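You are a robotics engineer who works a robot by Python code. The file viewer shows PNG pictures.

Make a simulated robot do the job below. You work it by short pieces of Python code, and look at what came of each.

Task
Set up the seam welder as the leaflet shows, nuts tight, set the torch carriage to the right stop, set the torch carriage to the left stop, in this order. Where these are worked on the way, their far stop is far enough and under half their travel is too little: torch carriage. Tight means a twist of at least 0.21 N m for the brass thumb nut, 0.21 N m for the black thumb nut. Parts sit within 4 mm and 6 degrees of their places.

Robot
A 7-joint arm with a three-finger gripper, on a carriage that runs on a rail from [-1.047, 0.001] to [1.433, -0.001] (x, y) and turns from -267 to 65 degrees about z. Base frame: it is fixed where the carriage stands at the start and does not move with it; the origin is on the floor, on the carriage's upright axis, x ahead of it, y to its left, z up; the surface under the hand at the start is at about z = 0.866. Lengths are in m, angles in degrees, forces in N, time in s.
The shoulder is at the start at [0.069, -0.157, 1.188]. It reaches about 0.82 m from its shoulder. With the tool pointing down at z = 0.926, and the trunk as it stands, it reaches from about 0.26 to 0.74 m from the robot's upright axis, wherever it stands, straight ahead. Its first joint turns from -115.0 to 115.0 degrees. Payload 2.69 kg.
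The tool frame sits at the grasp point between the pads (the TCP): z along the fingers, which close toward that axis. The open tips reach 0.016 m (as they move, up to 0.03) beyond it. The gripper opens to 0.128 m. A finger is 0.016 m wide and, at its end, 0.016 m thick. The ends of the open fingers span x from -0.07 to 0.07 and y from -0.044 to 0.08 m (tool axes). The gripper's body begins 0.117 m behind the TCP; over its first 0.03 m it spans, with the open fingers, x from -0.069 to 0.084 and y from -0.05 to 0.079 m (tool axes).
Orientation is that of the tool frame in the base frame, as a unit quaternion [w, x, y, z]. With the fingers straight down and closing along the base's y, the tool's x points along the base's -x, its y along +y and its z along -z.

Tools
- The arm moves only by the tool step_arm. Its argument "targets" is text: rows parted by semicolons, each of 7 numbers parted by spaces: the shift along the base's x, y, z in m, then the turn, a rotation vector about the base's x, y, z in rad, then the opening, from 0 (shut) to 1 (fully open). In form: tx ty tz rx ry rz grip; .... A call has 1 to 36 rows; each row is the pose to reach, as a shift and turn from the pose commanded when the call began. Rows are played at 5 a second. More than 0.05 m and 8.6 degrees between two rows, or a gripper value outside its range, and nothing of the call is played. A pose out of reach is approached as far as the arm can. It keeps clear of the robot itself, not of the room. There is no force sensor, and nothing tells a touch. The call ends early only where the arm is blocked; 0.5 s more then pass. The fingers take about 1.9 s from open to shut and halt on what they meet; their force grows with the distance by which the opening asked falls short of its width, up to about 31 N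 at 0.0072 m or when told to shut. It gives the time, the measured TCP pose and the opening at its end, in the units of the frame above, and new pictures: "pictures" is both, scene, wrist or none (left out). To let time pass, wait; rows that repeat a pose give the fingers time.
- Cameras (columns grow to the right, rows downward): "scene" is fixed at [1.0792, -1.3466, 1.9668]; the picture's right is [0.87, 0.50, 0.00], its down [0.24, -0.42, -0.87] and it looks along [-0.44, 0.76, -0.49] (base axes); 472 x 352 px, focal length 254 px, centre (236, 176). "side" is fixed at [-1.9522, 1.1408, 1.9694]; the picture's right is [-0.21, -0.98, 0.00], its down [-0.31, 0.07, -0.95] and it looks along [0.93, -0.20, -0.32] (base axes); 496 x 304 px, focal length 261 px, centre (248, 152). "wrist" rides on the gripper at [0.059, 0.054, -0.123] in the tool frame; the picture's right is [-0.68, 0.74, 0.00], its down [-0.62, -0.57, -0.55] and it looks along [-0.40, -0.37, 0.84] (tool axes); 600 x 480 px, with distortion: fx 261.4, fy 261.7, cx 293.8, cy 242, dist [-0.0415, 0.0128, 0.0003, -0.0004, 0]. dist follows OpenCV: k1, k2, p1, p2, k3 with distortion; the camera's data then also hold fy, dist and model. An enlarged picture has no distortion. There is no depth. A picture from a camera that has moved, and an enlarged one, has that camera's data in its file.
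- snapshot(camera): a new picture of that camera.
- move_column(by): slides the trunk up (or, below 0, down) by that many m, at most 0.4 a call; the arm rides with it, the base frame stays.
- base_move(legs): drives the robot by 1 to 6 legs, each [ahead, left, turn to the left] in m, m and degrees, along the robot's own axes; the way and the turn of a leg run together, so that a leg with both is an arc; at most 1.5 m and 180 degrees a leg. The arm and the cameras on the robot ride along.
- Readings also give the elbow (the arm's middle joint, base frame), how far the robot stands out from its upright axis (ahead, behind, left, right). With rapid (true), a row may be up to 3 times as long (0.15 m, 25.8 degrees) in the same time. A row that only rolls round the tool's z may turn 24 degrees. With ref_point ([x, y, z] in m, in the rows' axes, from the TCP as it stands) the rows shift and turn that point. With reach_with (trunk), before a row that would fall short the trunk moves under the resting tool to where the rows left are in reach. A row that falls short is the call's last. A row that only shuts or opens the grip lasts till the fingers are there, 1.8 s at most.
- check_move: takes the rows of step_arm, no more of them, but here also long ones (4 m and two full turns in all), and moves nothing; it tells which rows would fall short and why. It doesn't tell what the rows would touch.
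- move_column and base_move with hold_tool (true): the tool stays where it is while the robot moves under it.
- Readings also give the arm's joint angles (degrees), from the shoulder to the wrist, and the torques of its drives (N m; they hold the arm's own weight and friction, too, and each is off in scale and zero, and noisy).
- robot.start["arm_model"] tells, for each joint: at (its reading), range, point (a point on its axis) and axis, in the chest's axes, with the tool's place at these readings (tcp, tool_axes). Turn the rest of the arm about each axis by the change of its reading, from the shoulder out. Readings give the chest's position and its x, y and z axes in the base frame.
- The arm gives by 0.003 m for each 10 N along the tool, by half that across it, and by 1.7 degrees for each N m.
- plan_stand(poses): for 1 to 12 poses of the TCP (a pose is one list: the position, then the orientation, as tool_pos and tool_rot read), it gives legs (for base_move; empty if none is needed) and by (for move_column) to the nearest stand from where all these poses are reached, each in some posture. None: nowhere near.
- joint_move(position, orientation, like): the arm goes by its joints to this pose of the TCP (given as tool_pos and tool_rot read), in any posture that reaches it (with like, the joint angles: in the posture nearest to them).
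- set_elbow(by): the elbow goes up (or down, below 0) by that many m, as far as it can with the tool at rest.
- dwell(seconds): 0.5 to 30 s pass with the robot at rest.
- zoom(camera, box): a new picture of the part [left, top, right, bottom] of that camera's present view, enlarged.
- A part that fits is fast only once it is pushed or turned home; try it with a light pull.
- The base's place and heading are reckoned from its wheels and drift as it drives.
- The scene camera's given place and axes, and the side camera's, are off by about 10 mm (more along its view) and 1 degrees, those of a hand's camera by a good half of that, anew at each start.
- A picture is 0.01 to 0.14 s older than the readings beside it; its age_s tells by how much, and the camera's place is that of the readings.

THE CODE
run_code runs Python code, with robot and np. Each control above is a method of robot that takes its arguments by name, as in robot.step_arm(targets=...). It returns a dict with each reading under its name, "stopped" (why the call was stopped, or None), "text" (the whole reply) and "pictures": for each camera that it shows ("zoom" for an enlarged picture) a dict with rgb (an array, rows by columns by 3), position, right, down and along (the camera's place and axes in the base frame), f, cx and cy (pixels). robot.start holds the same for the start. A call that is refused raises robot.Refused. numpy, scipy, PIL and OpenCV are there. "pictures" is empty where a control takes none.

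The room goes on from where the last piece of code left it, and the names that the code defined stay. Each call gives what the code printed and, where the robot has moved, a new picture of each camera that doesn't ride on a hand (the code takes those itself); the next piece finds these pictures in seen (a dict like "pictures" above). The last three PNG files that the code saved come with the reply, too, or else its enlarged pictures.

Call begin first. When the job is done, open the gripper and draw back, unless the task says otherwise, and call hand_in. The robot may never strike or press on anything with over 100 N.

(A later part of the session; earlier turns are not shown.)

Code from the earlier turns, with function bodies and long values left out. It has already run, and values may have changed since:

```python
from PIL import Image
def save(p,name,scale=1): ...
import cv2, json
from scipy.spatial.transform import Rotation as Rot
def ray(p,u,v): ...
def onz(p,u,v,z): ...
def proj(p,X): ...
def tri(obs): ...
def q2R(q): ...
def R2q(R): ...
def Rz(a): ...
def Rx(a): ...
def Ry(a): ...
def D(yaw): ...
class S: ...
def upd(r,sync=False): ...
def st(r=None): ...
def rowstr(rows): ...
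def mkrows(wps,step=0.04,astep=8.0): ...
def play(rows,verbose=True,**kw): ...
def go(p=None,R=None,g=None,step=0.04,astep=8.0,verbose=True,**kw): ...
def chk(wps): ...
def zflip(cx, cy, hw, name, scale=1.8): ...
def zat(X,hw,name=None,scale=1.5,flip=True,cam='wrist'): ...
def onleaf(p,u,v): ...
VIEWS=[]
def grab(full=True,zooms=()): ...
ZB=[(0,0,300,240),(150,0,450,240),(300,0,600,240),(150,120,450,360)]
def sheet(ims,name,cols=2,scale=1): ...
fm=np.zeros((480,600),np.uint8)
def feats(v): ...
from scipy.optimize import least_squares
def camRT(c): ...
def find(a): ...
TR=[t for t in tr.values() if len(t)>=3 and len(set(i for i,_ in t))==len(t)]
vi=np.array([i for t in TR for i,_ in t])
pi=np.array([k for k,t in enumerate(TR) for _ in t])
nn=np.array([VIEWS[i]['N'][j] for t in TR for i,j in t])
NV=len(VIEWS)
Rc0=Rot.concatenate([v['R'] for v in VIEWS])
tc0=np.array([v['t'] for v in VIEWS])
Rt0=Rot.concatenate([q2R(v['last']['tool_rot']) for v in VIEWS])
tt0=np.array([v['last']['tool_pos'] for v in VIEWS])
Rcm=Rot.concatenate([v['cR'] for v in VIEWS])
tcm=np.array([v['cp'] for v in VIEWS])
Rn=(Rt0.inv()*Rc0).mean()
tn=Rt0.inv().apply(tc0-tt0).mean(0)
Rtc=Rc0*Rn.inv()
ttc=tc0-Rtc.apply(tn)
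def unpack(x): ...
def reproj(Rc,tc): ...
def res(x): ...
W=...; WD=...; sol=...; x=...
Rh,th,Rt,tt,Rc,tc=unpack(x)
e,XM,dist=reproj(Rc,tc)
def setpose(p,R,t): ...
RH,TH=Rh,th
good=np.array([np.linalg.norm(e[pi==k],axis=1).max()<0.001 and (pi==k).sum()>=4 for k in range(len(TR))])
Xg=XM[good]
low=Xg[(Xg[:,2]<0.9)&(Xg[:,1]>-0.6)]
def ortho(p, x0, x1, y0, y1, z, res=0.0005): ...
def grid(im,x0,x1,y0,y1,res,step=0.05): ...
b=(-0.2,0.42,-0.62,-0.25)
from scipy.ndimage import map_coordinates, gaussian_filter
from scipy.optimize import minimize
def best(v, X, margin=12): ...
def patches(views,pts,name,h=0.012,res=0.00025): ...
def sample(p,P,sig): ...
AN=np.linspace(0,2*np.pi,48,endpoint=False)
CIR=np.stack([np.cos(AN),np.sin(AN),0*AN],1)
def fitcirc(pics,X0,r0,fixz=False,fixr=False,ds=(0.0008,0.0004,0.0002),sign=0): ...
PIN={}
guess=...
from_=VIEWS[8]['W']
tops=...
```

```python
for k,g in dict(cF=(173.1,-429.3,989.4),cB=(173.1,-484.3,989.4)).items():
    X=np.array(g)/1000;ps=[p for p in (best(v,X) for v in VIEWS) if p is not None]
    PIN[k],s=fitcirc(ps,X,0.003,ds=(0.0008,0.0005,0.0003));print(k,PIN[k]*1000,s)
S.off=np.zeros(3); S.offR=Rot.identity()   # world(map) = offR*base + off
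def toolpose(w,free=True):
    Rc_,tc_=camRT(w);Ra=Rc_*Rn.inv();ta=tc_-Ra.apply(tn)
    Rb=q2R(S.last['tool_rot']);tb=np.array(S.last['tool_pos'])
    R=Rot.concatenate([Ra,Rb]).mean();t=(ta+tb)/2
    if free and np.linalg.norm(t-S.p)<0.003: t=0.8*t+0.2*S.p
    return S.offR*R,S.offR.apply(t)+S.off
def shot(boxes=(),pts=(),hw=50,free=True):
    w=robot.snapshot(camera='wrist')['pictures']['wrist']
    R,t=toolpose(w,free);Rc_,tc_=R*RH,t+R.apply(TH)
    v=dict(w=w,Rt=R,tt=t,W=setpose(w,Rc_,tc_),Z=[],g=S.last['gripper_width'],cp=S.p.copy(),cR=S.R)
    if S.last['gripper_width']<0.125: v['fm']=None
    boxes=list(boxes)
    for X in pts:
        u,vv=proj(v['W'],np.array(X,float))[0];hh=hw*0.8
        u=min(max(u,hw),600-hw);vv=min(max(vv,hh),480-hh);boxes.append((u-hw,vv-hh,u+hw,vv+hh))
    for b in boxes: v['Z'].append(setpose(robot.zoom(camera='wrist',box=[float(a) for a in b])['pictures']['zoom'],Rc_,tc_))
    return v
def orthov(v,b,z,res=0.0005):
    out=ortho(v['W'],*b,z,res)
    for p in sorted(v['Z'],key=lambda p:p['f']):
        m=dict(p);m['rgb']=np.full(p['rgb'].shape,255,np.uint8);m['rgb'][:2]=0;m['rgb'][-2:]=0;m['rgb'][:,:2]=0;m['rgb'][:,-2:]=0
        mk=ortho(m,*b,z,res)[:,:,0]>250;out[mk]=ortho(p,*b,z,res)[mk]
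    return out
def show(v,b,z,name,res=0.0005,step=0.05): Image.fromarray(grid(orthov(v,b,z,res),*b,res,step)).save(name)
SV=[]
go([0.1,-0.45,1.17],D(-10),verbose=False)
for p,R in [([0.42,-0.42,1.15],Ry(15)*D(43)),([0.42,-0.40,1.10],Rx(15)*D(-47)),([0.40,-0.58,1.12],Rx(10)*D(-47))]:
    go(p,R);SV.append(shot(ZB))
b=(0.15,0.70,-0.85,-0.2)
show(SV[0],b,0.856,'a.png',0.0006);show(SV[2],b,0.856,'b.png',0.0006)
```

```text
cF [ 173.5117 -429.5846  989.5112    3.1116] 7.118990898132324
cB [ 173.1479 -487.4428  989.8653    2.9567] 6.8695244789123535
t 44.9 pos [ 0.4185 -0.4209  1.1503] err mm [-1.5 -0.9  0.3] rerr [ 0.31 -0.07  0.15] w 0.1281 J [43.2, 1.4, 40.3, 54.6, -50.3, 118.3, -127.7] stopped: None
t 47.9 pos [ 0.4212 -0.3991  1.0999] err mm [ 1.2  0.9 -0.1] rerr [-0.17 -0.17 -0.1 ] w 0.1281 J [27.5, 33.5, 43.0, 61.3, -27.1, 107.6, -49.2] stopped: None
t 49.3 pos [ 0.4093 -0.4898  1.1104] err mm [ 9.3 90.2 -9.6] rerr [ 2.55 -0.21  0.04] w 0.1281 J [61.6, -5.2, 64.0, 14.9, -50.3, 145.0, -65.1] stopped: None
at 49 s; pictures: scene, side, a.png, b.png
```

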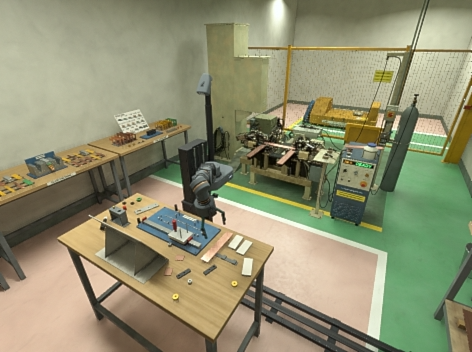

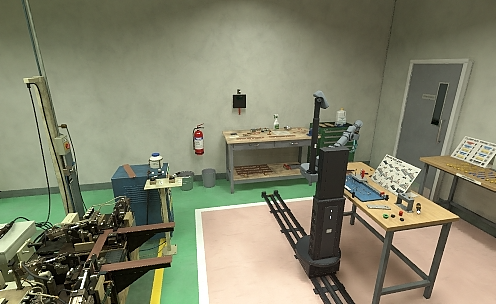

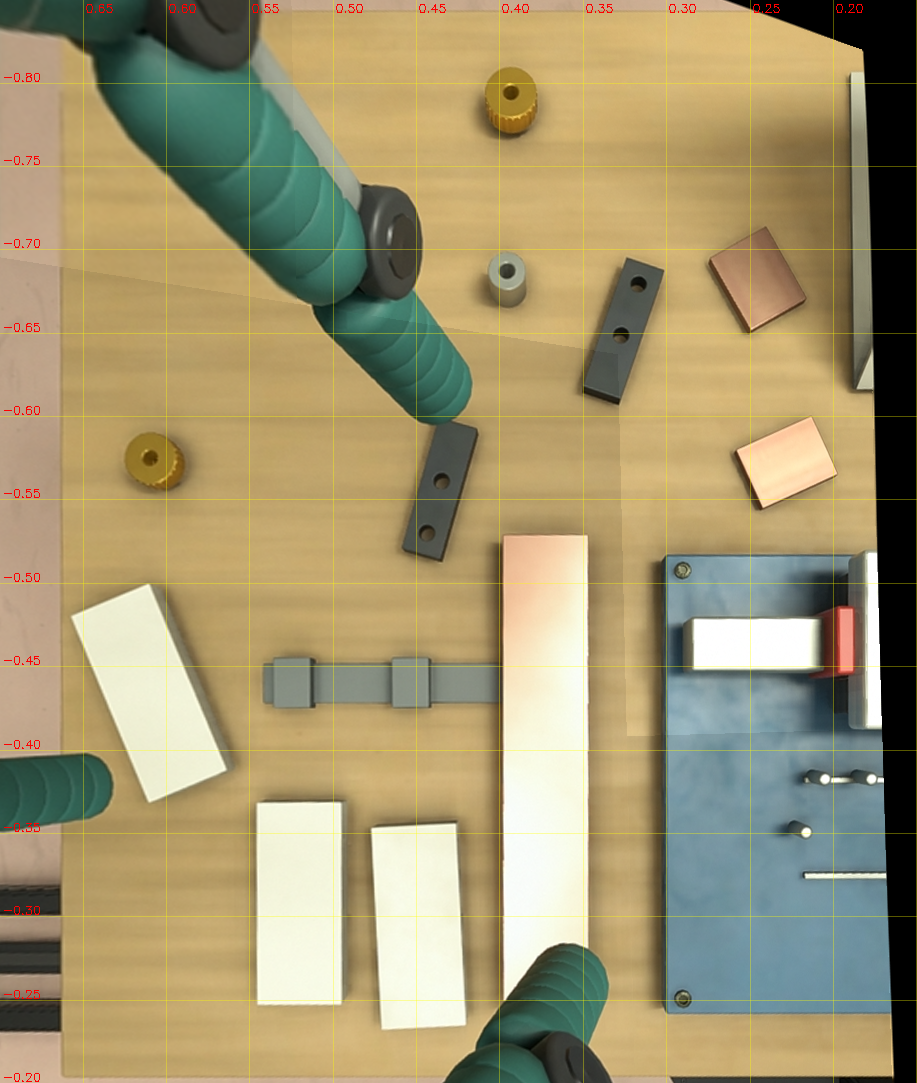

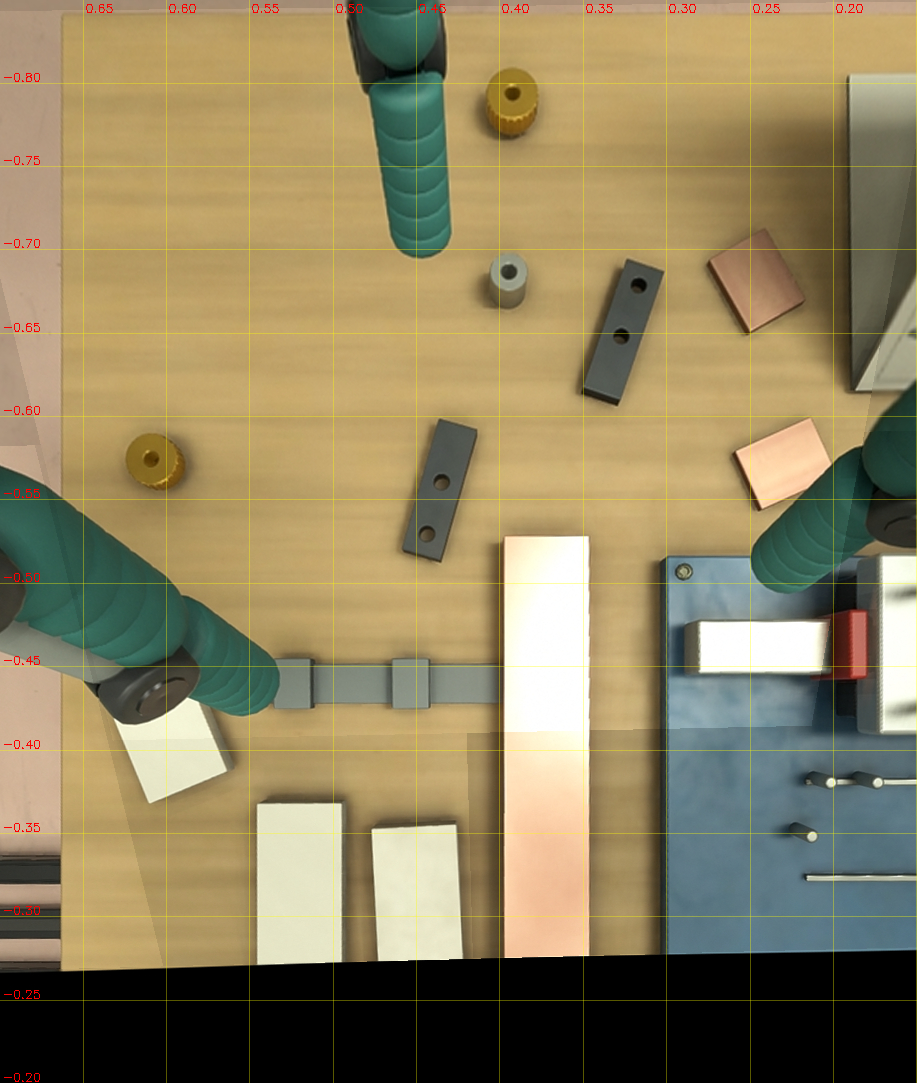

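```python
print(S.last['text'])
print([k for k in S.last])
upd(S.last,True)
def play(rows,verbose=True,**kw):
    for k in range(0,len(rows),36):
        ch=rows[k:k+36]
        txt=rowstr([list(p-S.p)+list((R*S.R.inv()).as_rotvec())+[g] for p,R,g in ch])
        r=robot.step_arm(targets=txt,**kw)
        S.p,S.R,S.g=ch[-1][0].copy(),ch[-1][1],ch[-1][2]
        upd(r)
        if r['stopped'] or 'short' in r['text'] or np.linalg.norm(np.array(r['tool_pos'])-S.p)>0.012:
            print('STOPPED',r['text']); st(r); upd(r,True); raise RuntimeError('stopped')
    if verbose: st(r)
    return r
go([0.35,-0.42,1.10],D(-47))
```

```text
time: 49.3
tool_pos: [0.4093, -0.4898, 1.1104]
tool_rot: [-0.042, 0.396, 0.912, 0.101]
gripper_width: 0.1281
joint angles: [61.6, -5.2, 64.0, 14.9, -50.3, 145.0, -65.1]
joint torques: [-0.04, 1.81, -18.03, -4.02, 0.47, 0.45, 0.02]
elbow: [0.2869, -0.3642, 1.3048]
out of reach, approached as far as the arm can: row 3 (row 3: the arm is stretched; short by 0.018 m and 0.0 degrees)
joints allow a turn about the tool's z of: [240.0, -110.0]
trunk travel left (down, up): [-0.825, 0.165]
robot x, y, heading: [-0.0017, -0.0007, 0.0]
stands out: [1.643, 1.257, 0.219, 0.607]
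chest position: [0.0002, 0.0005, 1.21]
chest axes: [[1.0, 0.0, 0.0001], [0.0, 1.0, 0.0], [-0.0001, 0.0, 1.0]]
['stopped', 'text', 'time', 'tool_pos', 'tool_rot', 'gripper_width', 'joint angles', 'joint torques', 'elbow', 'out of reach, approached as far as the arm can', "joints allow a turn about the tool's z of", 'trunk travel left (down, up)', 'robot x, y, heading', 'stands out', 'chest position', 'chest axes', 'pictures']
t 51.1 pos [ 0.3493 -0.4205  1.0998] err mm [-0.7 -0.5 -0.2] rerr [-0.35 -0.22 -0.29] w 0.1281 J [113.7, -75.6, 40.2, 65.9, -25.6, 87.4, -16.3] stopped: None
at 51 s; pictures: scene, side
```

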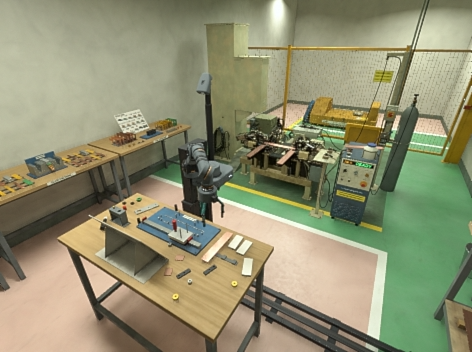

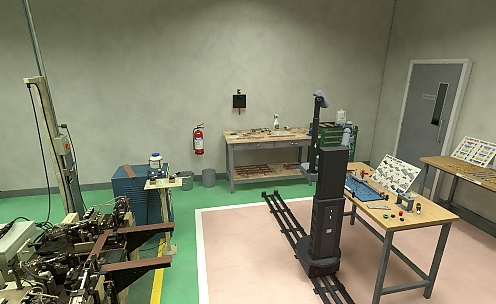

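```python
for p in ([0.393,-0.775,0.885],[0.60,-0.57,0.885],[0.246,-0.68,0.885],[-0.38,-0.6,0.89],[0.04,-0.354,0.9]):
    print(p,robot.plan_stand(poses=[p+R2q(D(-47))])['text'])
z=robot.zoom(camera='scene',box=[140,110,290,260])['pictures']['zoom'];save(z,'a.png',1.5)
z=robot.zoom(camera='side',box=[270,100,450,290])['pictures']['zoom'];save(z,'b.png',1.5)
```

```text
[0.393, -0.775, 0.885] legs: None
by: None
[0.6, -0.57, 0.885] legs: [[0.5258, -0.0004, 0.0]]
by: 0.0
[0.246, -0.68, 0.885] legs: None
by: None
[-0.38, -0.6, 0.89] legs: [[-0.3742, 0.0003, 0.0]]
by: 0.0
[0.04, -0.354, 0.9] legs: []
by: 0.0
at 51 s; pictures: scene, side, a.png, b.png
```

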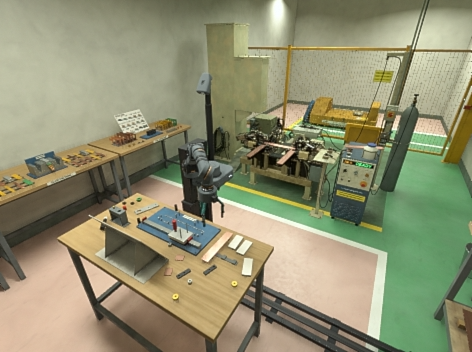

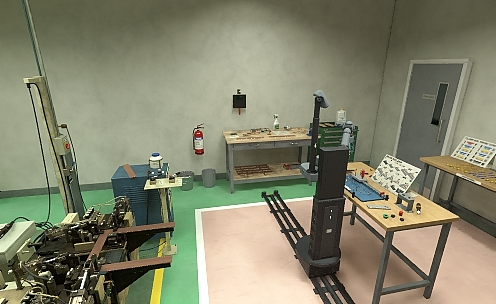

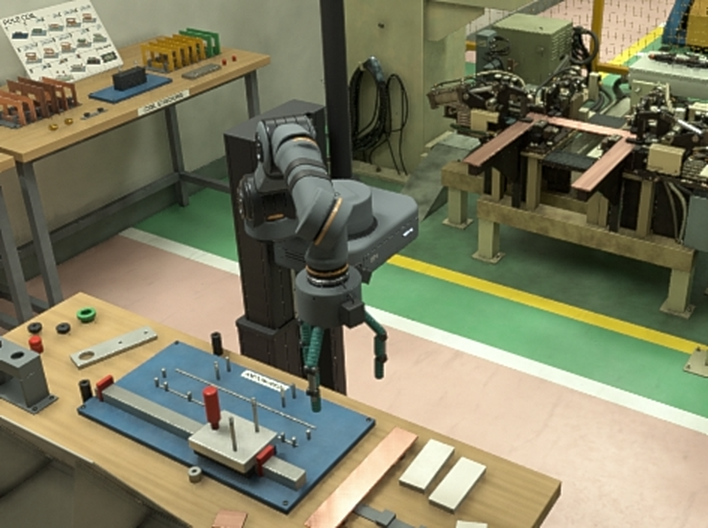

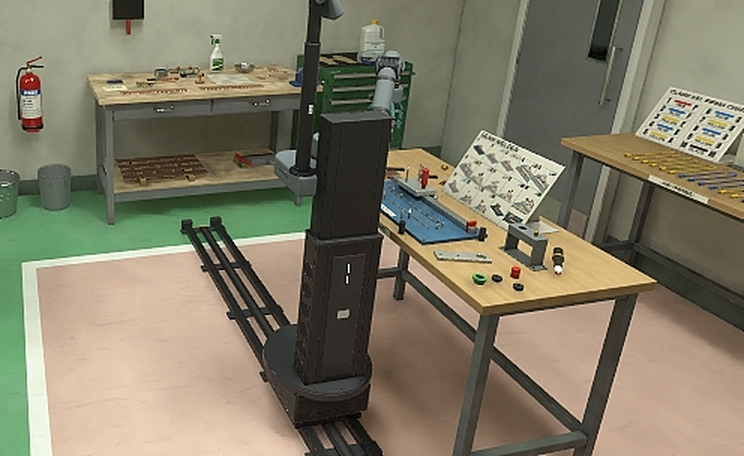

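```python
go([0.1,-0.42,1.16],D(-47))
for p,R in [([-0.22,-0.42,1.13],D(-137)),([-0.30,-0.40,1.12],D(-47)),([-0.26,-0.45,1.10],D(-90))]:
    go(p,R);SV.append(shot(ZB))
b=(-0.56,0.0,-0.75,-0.18)
show(SV[3],b,0.856,'a.png',0.0006);sheet([v['W']['rgb'] for v in SV[4:6]],'b.png',cols=2,scale=1.3)
```

```text
t 54.7 pos [ 0.1008 -0.4199  1.1603] err mm [0.8 0.1 0.3] rerr [-0.14 -0.32 -0.13] w 0.1281 J [89.7, -7.8, 0.5, 113.2, -21.8, 78.1, -57.0] stopped: None
t 58.1 pos [-0.2197 -0.421   1.129 ] err mm [ 0.3 -1.  -1. ] rerr [-0.04  0.11  0.07] w 0.1281 J [97.0, 37.5, 22.6, 90.3, -22.5, 79.1, -20.0] stopped: None
t 61.0 pos [-0.3    -0.4011  1.1197] err mm [ 0.  -1.1 -0.3] rerr [-0.05 -0.11 -0.03] w 0.1281 J [97.4, 46.9, 33.5, 73.8, -25.2, 86.6, -122.5] stopped: None
t 62.7 pos [-0.2604 -0.4497  1.0987] err mm [-0.4  0.3 -1.3] rerr [-0.24  0.24 -0.32] w 0.1281 J [87.2, 51.0, 38.6, 69.4, -24.6, 85.2, -72.6] stopped: None
at 63 s; pictures: scene, side, a.png, b.png
```

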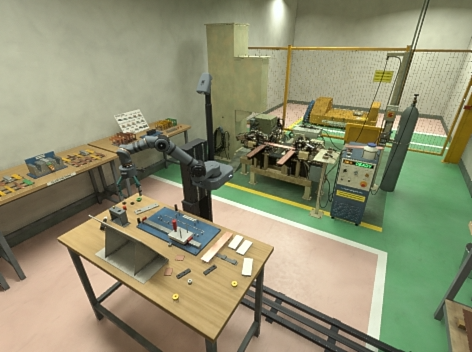

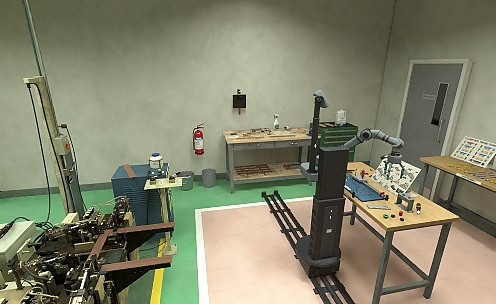

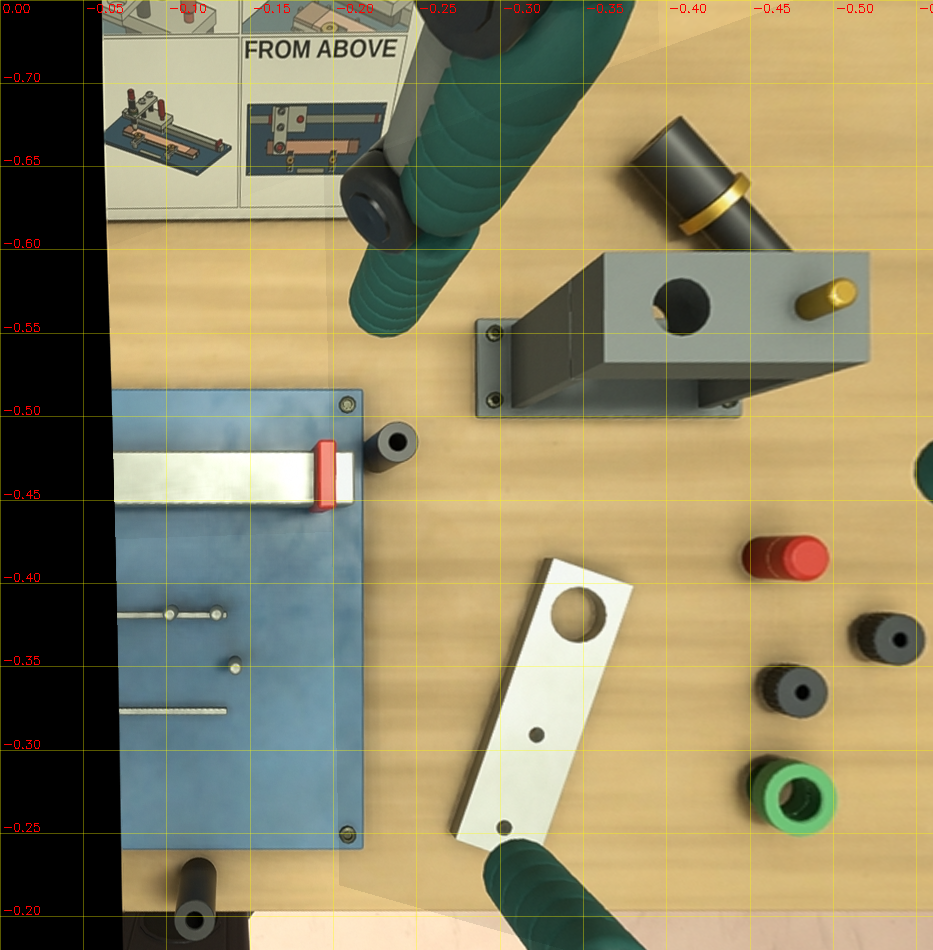

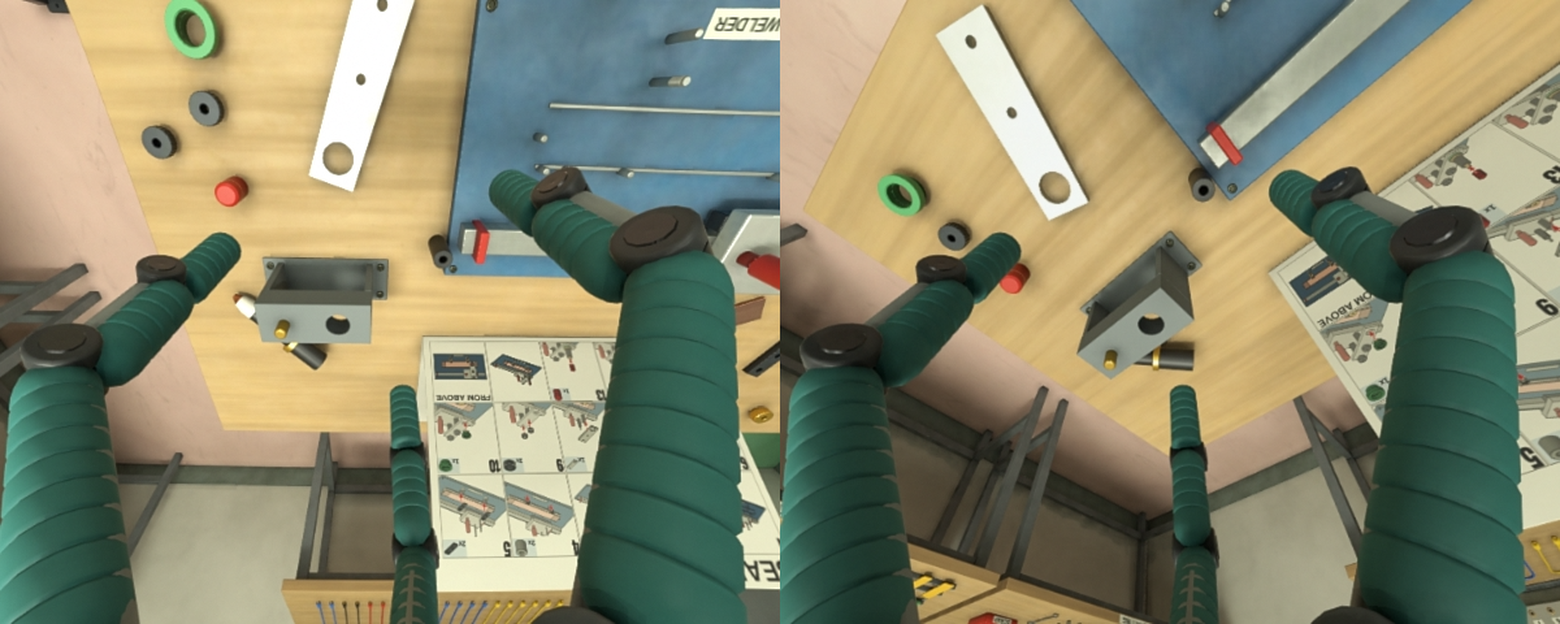

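```python
go([-0.15,-0.42,1.12],D(-47),verbose=False)
FG=[]
def toolcam(p): return setpose(p,RH,TH)
for g in [1,0.7,0.55,0.45,0.35,0.25,0.17,0.1,0.0]:
    r=go(g=g,verbose=False)
    v=shot([(130,90,450,346)])
    FG.append((g,r['gripper_width'],toolcam(v['W']),toolcam(v['Z'][0])))
    print(g,r['gripper_width'],r['time'])
sheet([f[3]['rgb'] for f in FG],'a.png',cols=3,scale=0.75)
```

```text
1 0.1281 64.5
0.7 0.0897 65.5
0.55 0.07 66.3
0.45 0.0579 66.9
0.35 0.045 67.7
0.25 0.0318 68.3
0.17 0.0219 68.9
0.1 0.0133 69.5
0.0 0.0023 70.3
at 70 s; pictures: scene, side, a.png
```

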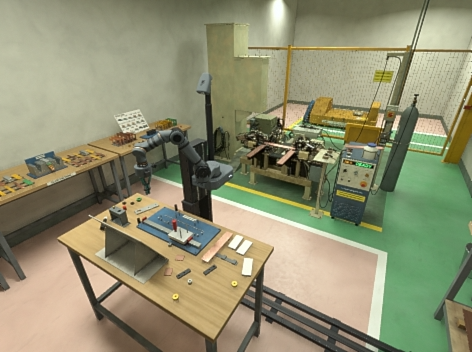

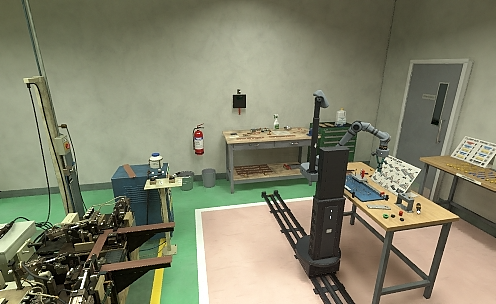

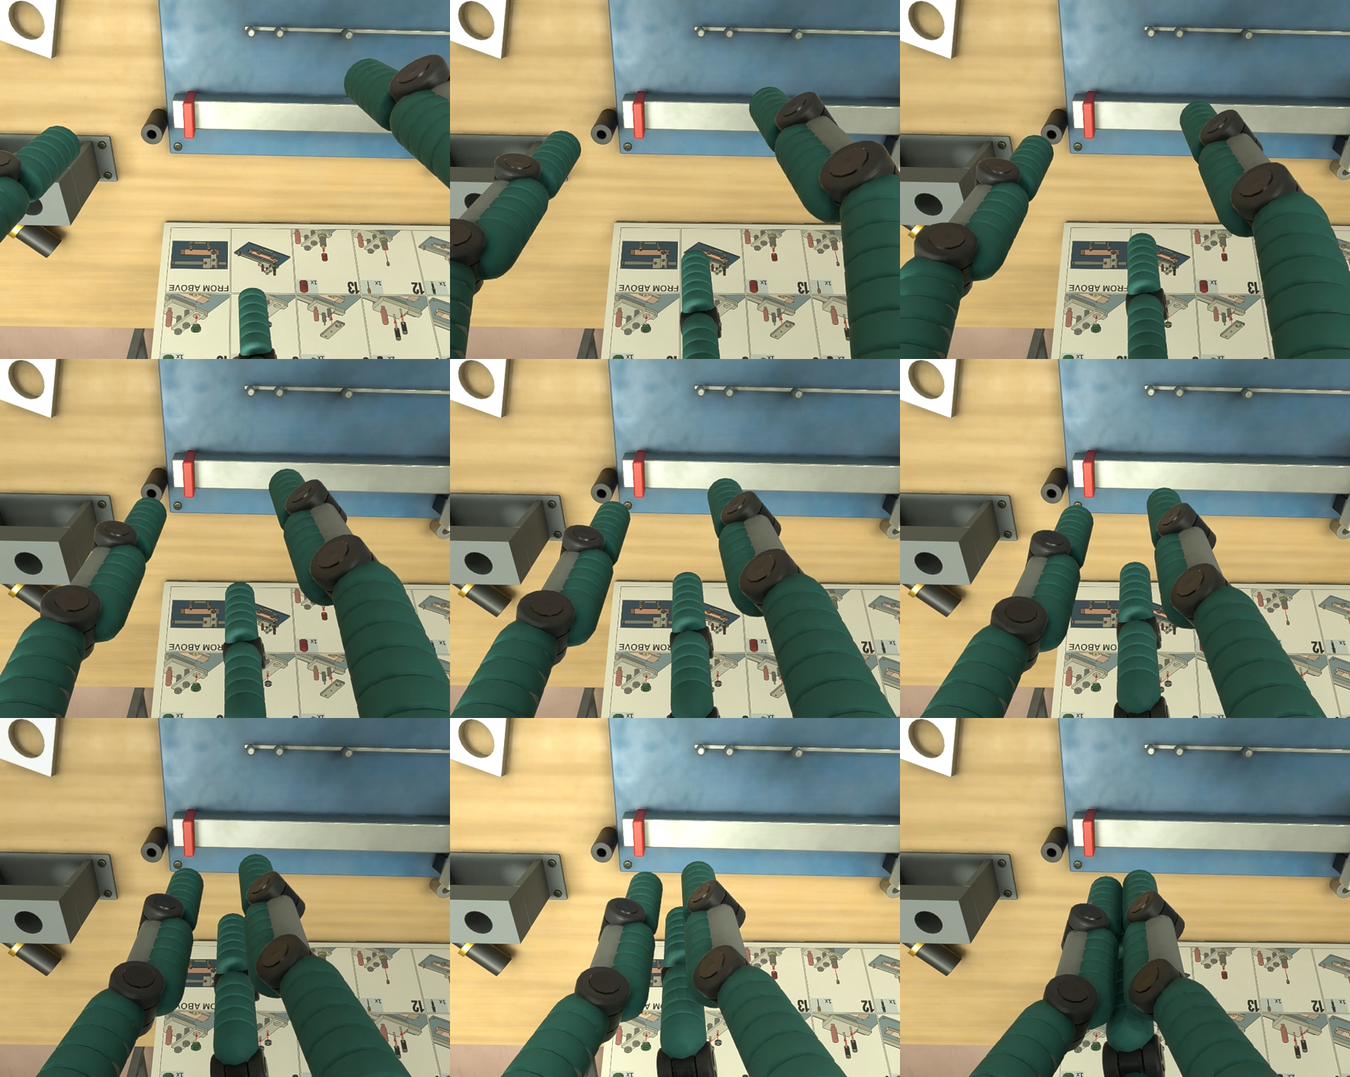

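```python
def greenmask(rgb):
    h=cv2.cvtColor(rgb,cv2.COLOR_RGB2HSV);return ((h[:,:,0]>62)&(h[:,:,0]<95)&(h[:,:,1]>70)).astype(np.float32)
AZ=np.radians([90,-30,210])
for g,wd,Wc,Zc in FG:
    m=greenmask(Zc['rgb']);out=[]
    for a in AZ:
        c=np.array([np.cos(a),np.sin(a),0])*(wd/2+0.008)
        zs_=np.arange(0.0,0.05,0.0001);uv=proj(Zc,c+zs_[:,None]*np.array([0,0,1.]))-0.5
        s=map_coordinates(m,[uv[:,1],uv[:,0]],order=1);k=np.argmax((s<0.5)&(zs_>0.012));zend=zs_[k]
        d=c+[0,0,zend]-TH;ang=np.arccos(d[2]/np.linalg.norm(d))
        out.append((round(zend*1000,1),round(np.degrees(ang),1),round((zend-0.008/np.sin(ang)+0.008)*1000,1)))
    print(g,wd,out)
go(g=0.35,verbose=False)
v=shot([(225,140,345,236)]);Zc=toolcam(v['Z'][0]);im=cv2.resize(Zc['rgb'],None,fx=2,fy=2,interpolation=cv2.INTER_CUBIC)
for a in AZ:
    c=np.array([np.cos(a),np.sin(a),0])*(0.045/2+0.008)
    for z in (0.0,0.01,0.02):
        for q in proj(Zc,c+CIR*0.008+[0,0,z])*2: cv2.circle(im,(int(q[0]),int(q[1])),1,(255,0,0),-1)
Image.fromarray(im).save('a.png')
z=robot.zoom(camera='side',box=[365,135,405,170])['pictures']['zoom'];save(z,'b.png',1.5)
```

```text
1 0.1281 [(np.float64(35.1), np.float64(20.8), np.float64(20.6)), (np.float64(26.3), np.float64(31.0), np.float64(18.8)), (np.float64(21.4), np.float64(45.8), np.float64(18.2))]
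0.7 0.0897 [(np.float64(48.2), np.float64(18.9), np.float64(31.5)), (np.float64(39.2), np.float64(26.8), np.float64(29.4)), (np.float64(34.9), np.float64(39.6), np.float64(30.3))]
0.55 0.07 [(np.float64(12.1), np.float64(23.7), np.float64(0.2)), (np.float64(43.5), np.float64(25.4), np.float64(32.9)), (np.float64(36.7), np.float64(37.2), np.float64(31.5))]
0.45 0.0579 [(np.float64(12.1), np.float64(24.3), np.float64(0.7)), (np.float64(44.4), np.float64(25.0), np.float64(33.4)), (np.float64(38.7), np.float64(35.5), np.float64(32.9))]
0.35 0.045 [(np.float64(12.1), np.float64(25.1), np.float64(1.2)), (np.float64(45.1), np.float64(24.6), np.float64(33.9)), (np.float64(39.4), np.float64(33.9), np.float64(33.1))]
0.25 0.0318 [(np.float64(12.1), np.float64(26.0), np.float64(1.9)), (np.float64(46.0), np.float64(24.5), np.float64(34.7)), (np.float64(39.4), np.float64(32.3), np.float64(32.4))]
0.17 0.0219 [(np.float64(12.1), np.float64(26.9), np.float64(2.4)), (np.float64(44.8), np.float64(24.6), np.float64(33.6)), (np.float64(39.4), np.float64(31.1), np.float64(31.9))]
0.1 0.0133 [(np.float64(12.1), np.float64(27.6), np.float64(2.8)), (np.float64(44.0), np.float64(24.8), np.float64(33.0)), (np.float64(39.5), np.float64(30.1), np.float64(31.5))]
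0.0 0.0023 [(np.float64(12.1), np.float64(28.7), np.float64(3.4)), (np.float64(40.5), np.float64(25.5), np.float64(29.9)), (np.float64(17.8), np.float64(32.1), np.float64(10.8))]
at 71 s; pictures: scene, side, a.png, b.png
```

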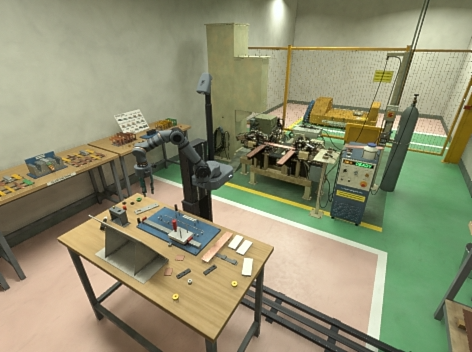

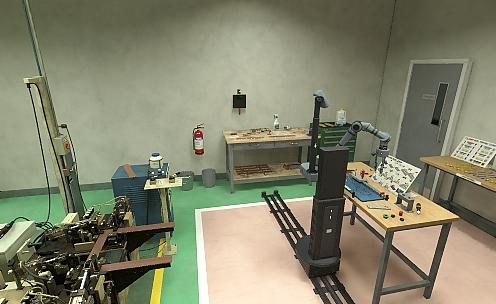

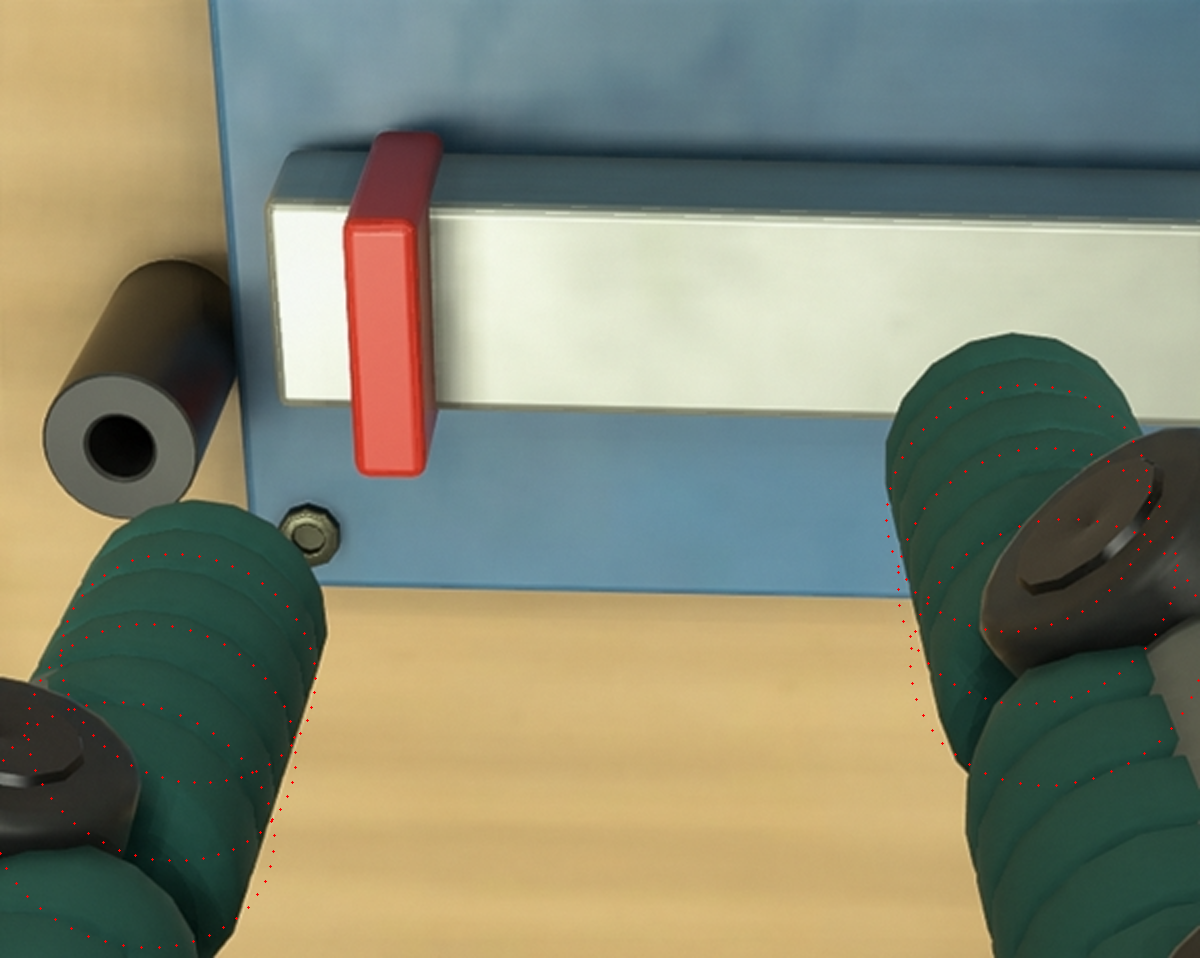

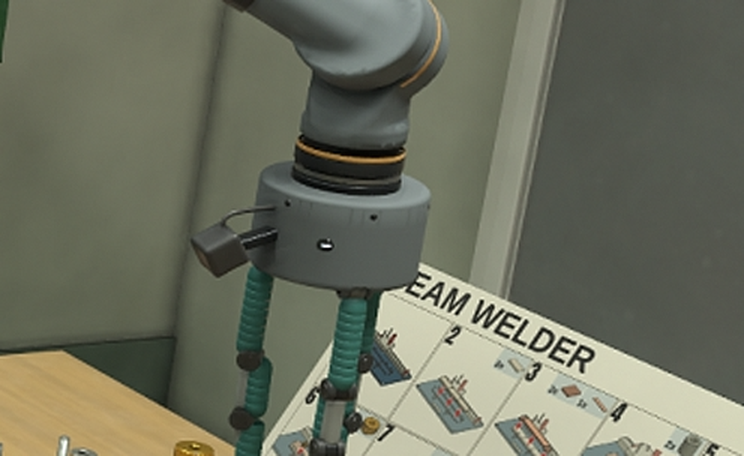

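```python
go([0.05,-0.42,1.15],D(-47),g=1.0)
r=robot.base_move(legs=[[0.30,0,0]]);upd(r,True);st();print(r['robot x, y, heading'])
r=robot.base_move(legs=[[0,0,-90]],hold_tool=True);upd(r,True);print(r['text'])
z=robot.zoom(camera='scene',box=[170,120,320,270])['pictures']['zoom'];save(z,'a.png',1.5)
```

```text
t 73.0 pos [ 0.0489 -0.4214  1.1506] err mm [-1.1 -1.4  0.6] rerr [-0.32  0.14 -0.13] w 0.1278 J [53.8, 55.6, 9.7, 104.4, -21.9, 77.4, -84.1] stopped: None
t 75.3 pos [ 0.3465 -0.4199  1.1491] err mm [0. 0. 0.] rerr [0. 0. 0.] w 0.1278 J [54.0, 55.6, 9.7, 104.3, -21.7, 77.7, -84.6] stopped: None
[0.2964, -0.002, -0.2]
time: 88.2
tool_pos: [0.3397, -0.4218, 1.1491]
tool_rot: [0.0, 0.406, 0.914, 0.0]
gripper_width: 0.1278
joint angles: [-20.9, 22.9, -8.9, 126.0, -20.7, 74.0, -65.7]
joint torques: [-0.42, 1.35, -6.11, -4.37, 0.11, 0.08, 0.15]
elbow: [0.3507, -0.1994, 1.5031]
trunk travel left (down, up): [-0.832, 0.158]
robot x, y, heading: [0.2997, -0.0022, -90.9]
stands out: [0.508, 0.218, 1.346, 1.557]
chest position: [0.2992, -0.0002, 1.2153]
chest axes: [[-0.0147, -0.9999, 0.0], [0.9999, -0.0147, 0.0001], [-0.0001, 0.0, 1.0]]
at 88 s; pictures: scene, side, a.png
```

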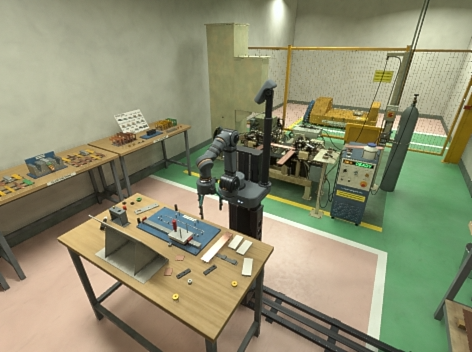

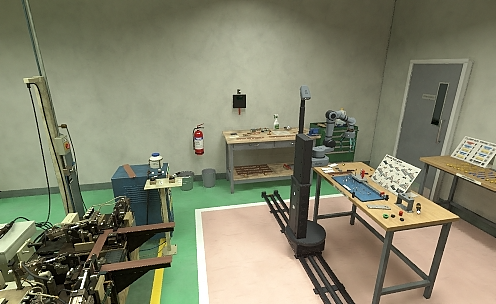

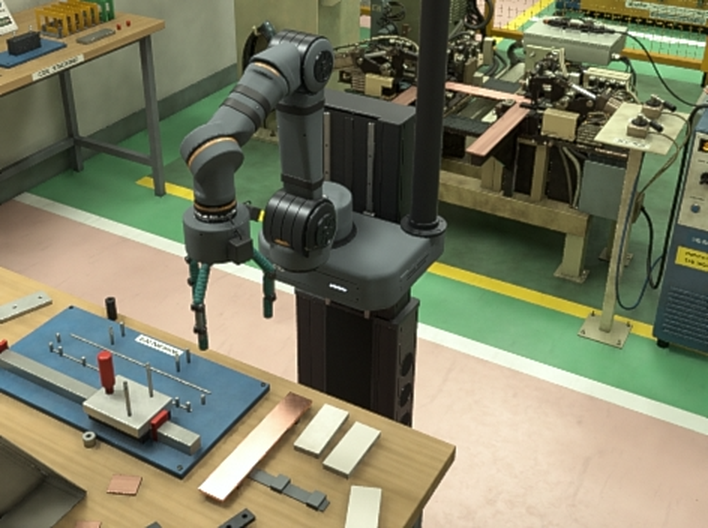

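```python
def meas(r=None):
    r=r or S.last
    return S.offR.apply(r['tool_pos'])+S.off, S.offR*q2R(r['tool_rot'])
def upd(r,sync=False):
    S.last=r
    if sync: S.p,S.R=meas(r)
def st(r=None):
    r=r or S.last;p,Rm=meas(r)
    print('t %.1f'%r['time'],'pos',np.round(p*1000,1),'err',np.round((p-S.p)*1000,1),'rerr',np.round(np.degrees((Rm*S.R.inv()).as_rotvec()),1),'w',r['gripper_width'],'J',np.round(r['joint angles']).astype(int))
def play(rows,verbose=True,tol=0.012,**kw):
    for k in range(0,len(rows),36):
        ch=rows[k:k+36];I=S.offR.inv()
        txt=rowstr([list(I.apply(p-S.p))+list(I.apply((R*S.R.inv()).as_rotvec()))+[g] for p,R,g in ch])
        r=robot.step_arm(targets=txt,**kw)
        S.p,S.R,S.g=ch[-1][0].copy(),ch[-1][1],ch[-1][2]
        upd(r)
        if r['stopped'] or 'out of reach' in r['text'] or np.linalg.norm(meas(r)[0]-S.p)>tol:
            print('STOPPED',r['text']); st(r); upd(r,True); raise RuntimeError('stopped')
    if verbose: st(r)
    return r
def chk(wps):
    I=S.offR.inv()
    rows=[list(I.apply(np.array(p)-S.p))+list(I.apply((R*S.R.inv()).as_rotvec()))+[S.g] for p,R in wps]
    t=robot.check_move(targets=rowstr(rows))['text'];print(t);return t
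def toolpose(w,free=True):
    Rc_,tc_=camRT(w);Ra=Rc_*Rn.inv();ta=tc_-Ra.apply(tn)
    Rb=q2R(S.last['tool_rot']);tb=np.array(S.last['tool_pos'])
    R=S.offR*Rot.concatenate([Ra,Rb]).mean();t=S.offR.apply((ta+tb)/2)+S.off
    if free and np.linalg.norm(t-S.p)<0.003: t=0.8*t+0.2*S.p
    return R,t
def blank(): Image.new('RGB',(8,8)).save('a.png')
RV=[]
for p,R in [([0.12,-0.38,1.10],D(-47)),([0.02,-0.40,1.08],D(-20)),([0.10,-0.42,1.08],D(-120)),([0.15,-0.38,1.08],D(-180)),([0.05,-0.36,1.10],D(-215))]:
    go(p,R);RV.append(shot(ZB))
b=(-0.2,0.32,-0.55,-0.25)
im=grid(orthov(RV[2],b,0.8864),*b,0.0005)
for k in ['endL','endR','b1','b2','b3','b4','b5','b6']: cv2.circle(im,(int((b[1]-PIN[k][0])/0.0005),int((PIN[k][1]-b[2])/0.0005)),3,(255,0,0),-1)
Image.fromarray(im).save('a.png')
```

```text
t 89.9 pos [ 121.  -379.  1100.1] err [1.  1.  0.1] rerr [-0.  -0.4 -0.2] w 0.1278 J [ 13  26  -3 134 -15  58 -99]
t 91.2 pos [  20.7 -399.3 1079.6] err [ 0.7  0.7 -0.4] rerr [-0.3 -0.2 -0. ] w 0.1278 J [  27   18   11  121  -15   56 -131]
t 94.2 pos [ 101.7 -417.7 1079.8] err [ 1.7  2.3 -0.2] rerr [-0.2  0.1 -0.3] w 0.1278 J [  4  38   9 124 -14  55 -27]
t 96.4 pos [ 150.7 -380.2 1080. ] err [ 0.7 -0.2  0. ] rerr [-0.  -0.  -0.5] w 0.1278 J [ -8  53   2 133 -14  52  31]
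t 97.8 pos [  50.9 -358.1 1100.7] err [0.9 1.9 0.7] rerr [ 0.1 -0.1 -0. ] w 0.1278 J [  2  57   8 120 -16  61  49]
at 98 s; pictures: scene, side, a.png
```

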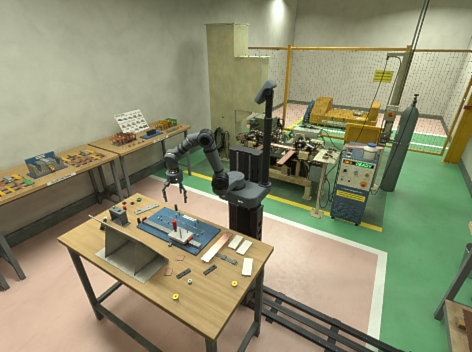

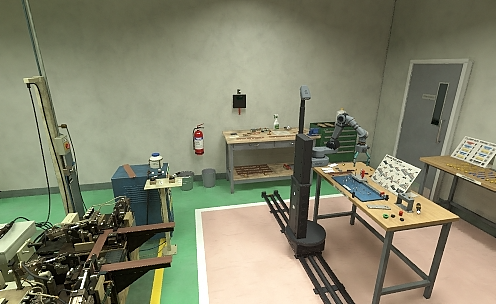

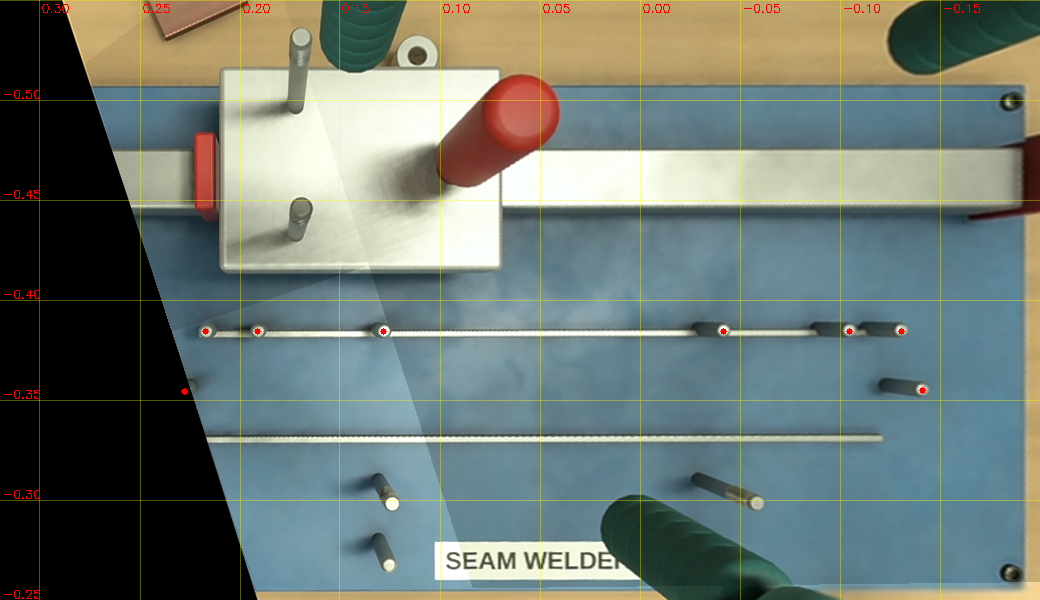

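```python
MARKS=['endL','endR','b1','b2','b3','b4','b5','b6','studL','studR','pinL','pinR']
def marks(v,keys=None,search=0.002,thr=6.5):
    out=[]
    for k in keys or MARKS:
        X=PIN[k][:3];p=best(v,X)
        if p is None: continue
        gs=np.arange(-search,search+1e-9,0.0007);G=np.array([[a,b,0] for a in gs for b in gs])
        r_=PIN[k][3];sc_=[]
        P=(X+G)[:,None,:]+np.r_[CIR[::4]*(r_-0.0008),CIR[::4]*(r_+0.0008)][None]
        q=sample(p,P.reshape(-1,3),0.7).mean(1).reshape(len(G),24);d=q[:,:12]-q[:,12:]
        X1=X+G[np.argmax((np.sign(d)*np.sqrt(np.abs(d))).mean(1))]
        x_,s=fitcirc([p],X1,r_,fixz=True,fixr=True,ds=(0.0005,),sign=1)
        if s>thr: out.append((k,x_[:3],s))
    return out
def moveview(v,dR,dt,c):
    # rigid correction X -> dR(X-c)+c+dt of a view
    f=lambda t: dR.apply(t-c)+c+dt
    R,t=camRT(v['W']);R,t=dR*R,f(t)
    v['W']=setpose(v['W'],R,t);v['Z']=[setpose(z,R,t) for z in v['Z']];v['Rt']=dR*v['Rt'];v['tt']=f(v['tt'])
def refine(v,keys=None,sp=0.0005,sr=0.001,search=0.002,verbose=True):
    m=marks(v,keys,search)
    if not m:
        print('no marks');return None
    o=v['W']['position'];c=v['tt'].copy();Xs=np.array([x[1] for x in m]);Xt=np.array([PIN[x[0]][:3] for x in m])
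    def rs(x):
        dR=Rot.from_rotvec(x[:3]);o2=dR.apply(o-c)+c+x[3:];d=dR.apply(Xs-o);d/=np.linalg.norm(d,axis=1)[:,None]
        return np.r_[np.cross(Xt-o2,d).ravel()/0.0001,x[:3]/sr,x[3:]/sp]
    s=least_squares(rs,np.zeros(6),x_scale=0.001,loss='soft_l1',f_scale=2)
    moveview(v,Rot.from_rotvec(s.x[:3]),s.x[3:],c)
    if verbose: print(' refine n',len(m),'dt',np.round(s.x[3:]*1000,2),'dr',np.round(np.degrees(s.x[:3]),2),'rms',round(float(np.sqrt((s.fun[:-6]**2).mean())*0.1),3))
    return s.x
def register(views,search=0.004,keys=None):
    A=[];B=[]
    for v in views:
        for k,x_,s in marks(v,keys,search): A.append(x_[:2]);B.append(PIN[k][:2])
    A=np.array(A);B=np.array(B);c=A.mean(0)
    s=least_squares(lambda x:((A-c)@np.array([[np.cos(x[0]),np.sin(x[0])],[-np.sin(x[0]),np.cos(x[0])]])+c+x[1:]-B).ravel()*1000,np.zeros(3),loss='soft_l1',f_scale=0.5,x_scale=0.001)
    print('n',len(A),'yaw',np.degrees(s.x[0]),'dt',s.x[1:]*1000,'rms',s.fun.std())
    dR=Rz(np.degrees(s.x[0]));c=np.r_[c,0];dt=np.r_[s.x[1:],0]
    for v in views: moveview(v,dR,dt,c)
    S.off=dR.apply(S.off-c)+c+dt;S.offR=dR*S.offR;S.p=dR.apply(S.p-c)+c+dt;S.R=dR*S.R
register(RV)
for v in RV: refine(v)
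```

```text
n 46 yaw -0.02500751196103941 dt [-0.3484  0.38  ] rms 0.3941916978743665
 refine n 12 dt [-0.56 -0.17  0.25] dr [ 0.   -0.1   0.03] rms 0.04
 refine n 7 dt [ 0.09 -0.02  0.07] dr [ 0.02  0.01 -0.02] rms 0.034
 refine n 10 dt [ 0.49 -0.07  0.45] dr [ 0.02 -0.03 -0.06] rms 0.039
 refine n 10 dt [0.49 0.67 0.52] dr [0.01 0.04 0.15] rms 0.045
 refine n 7 dt [-0.32 -0.43 -0.16] dr [-0.02  0.02 -0.01] rms 0.035
at 98 s; pictures: none, as the robot has not moved
```

```python
PV=[]
for p,R in [([0.40,-0.36,1.08],D(-200)),([0.50,-0.38,1.06],D(-137)),([0.52,-0.36,1.06],D(-47)),([0.45,-0.40,1.04],D(30)),([0.50,-0.52,1.04],D(0)),([0.36,-0.60,1.04],D(-47)),([0.34,-0.58,1.03],D(-110))]:
    go(p,R);PV.append(shot(ZB))
sheet([PV[0]['W']['rgb'],PV[1]['W']['rgb'],PV[3]['W']['rgb'],PV[5]['W']['rgb']],'a.png')
z=robot.zoom(camera='scene',box=[195,225,265,285])['pictures']['zoom'];save(z,'b.png',2)
```

```text
t 100.2 pos [ 401.7 -360.1 1080.8] err [ 1.7 -0.1  0.8] rerr [0.1 0.3 0.1] w 0.1278 J [-61  68   0 136 -14  52  89]
t 102.3 pos [ 502.  -379.7 1060.1] err [2.  0.3 0.1] rerr [0.2 0.1 0.2] w 0.1278 J [-64  48   8 131 -13  48  49]
t 105.0 pos [ 520.5 -359.9 1060.6] err [0.5 0.1 0.6] rerr [-0.   0.3  0.3] w 0.1278 J [-57  32   4 136 -12  45 -31]
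t 107.7 pos [ 451.2 -400.  1042. ] err [1.2 0.  2. ] rerr [-0.1  0.1  0.1] w 0.1278 J [ -34   16    6  142  -10   38 -112]
t 109.0 pos [ 499.9 -518.2 1040.4] err [-0.1  1.8  0.4] rerr [-0.  -0.2 -0.1] w 0.1278 J [-36  16  26 108 -14  53 -86]
t 110.8 pos [ 360.3 -598.9 1040.3] err [0.3 1.1 0.3] rerr [ 0.1 -0.  -0.2] w 0.1278 J [-25  24  34  93 -17  62 -60]
t 112.8 pos [ 340.9 -578.4 1029.9] err [ 0.9  1.6 -0.1] rerr [-0.3 -0.  -0.4] w 0.1278 J [-35  41  34  96 -15  58  -2]
at 113 s; pictures: scene, side, a.png, b.png
```

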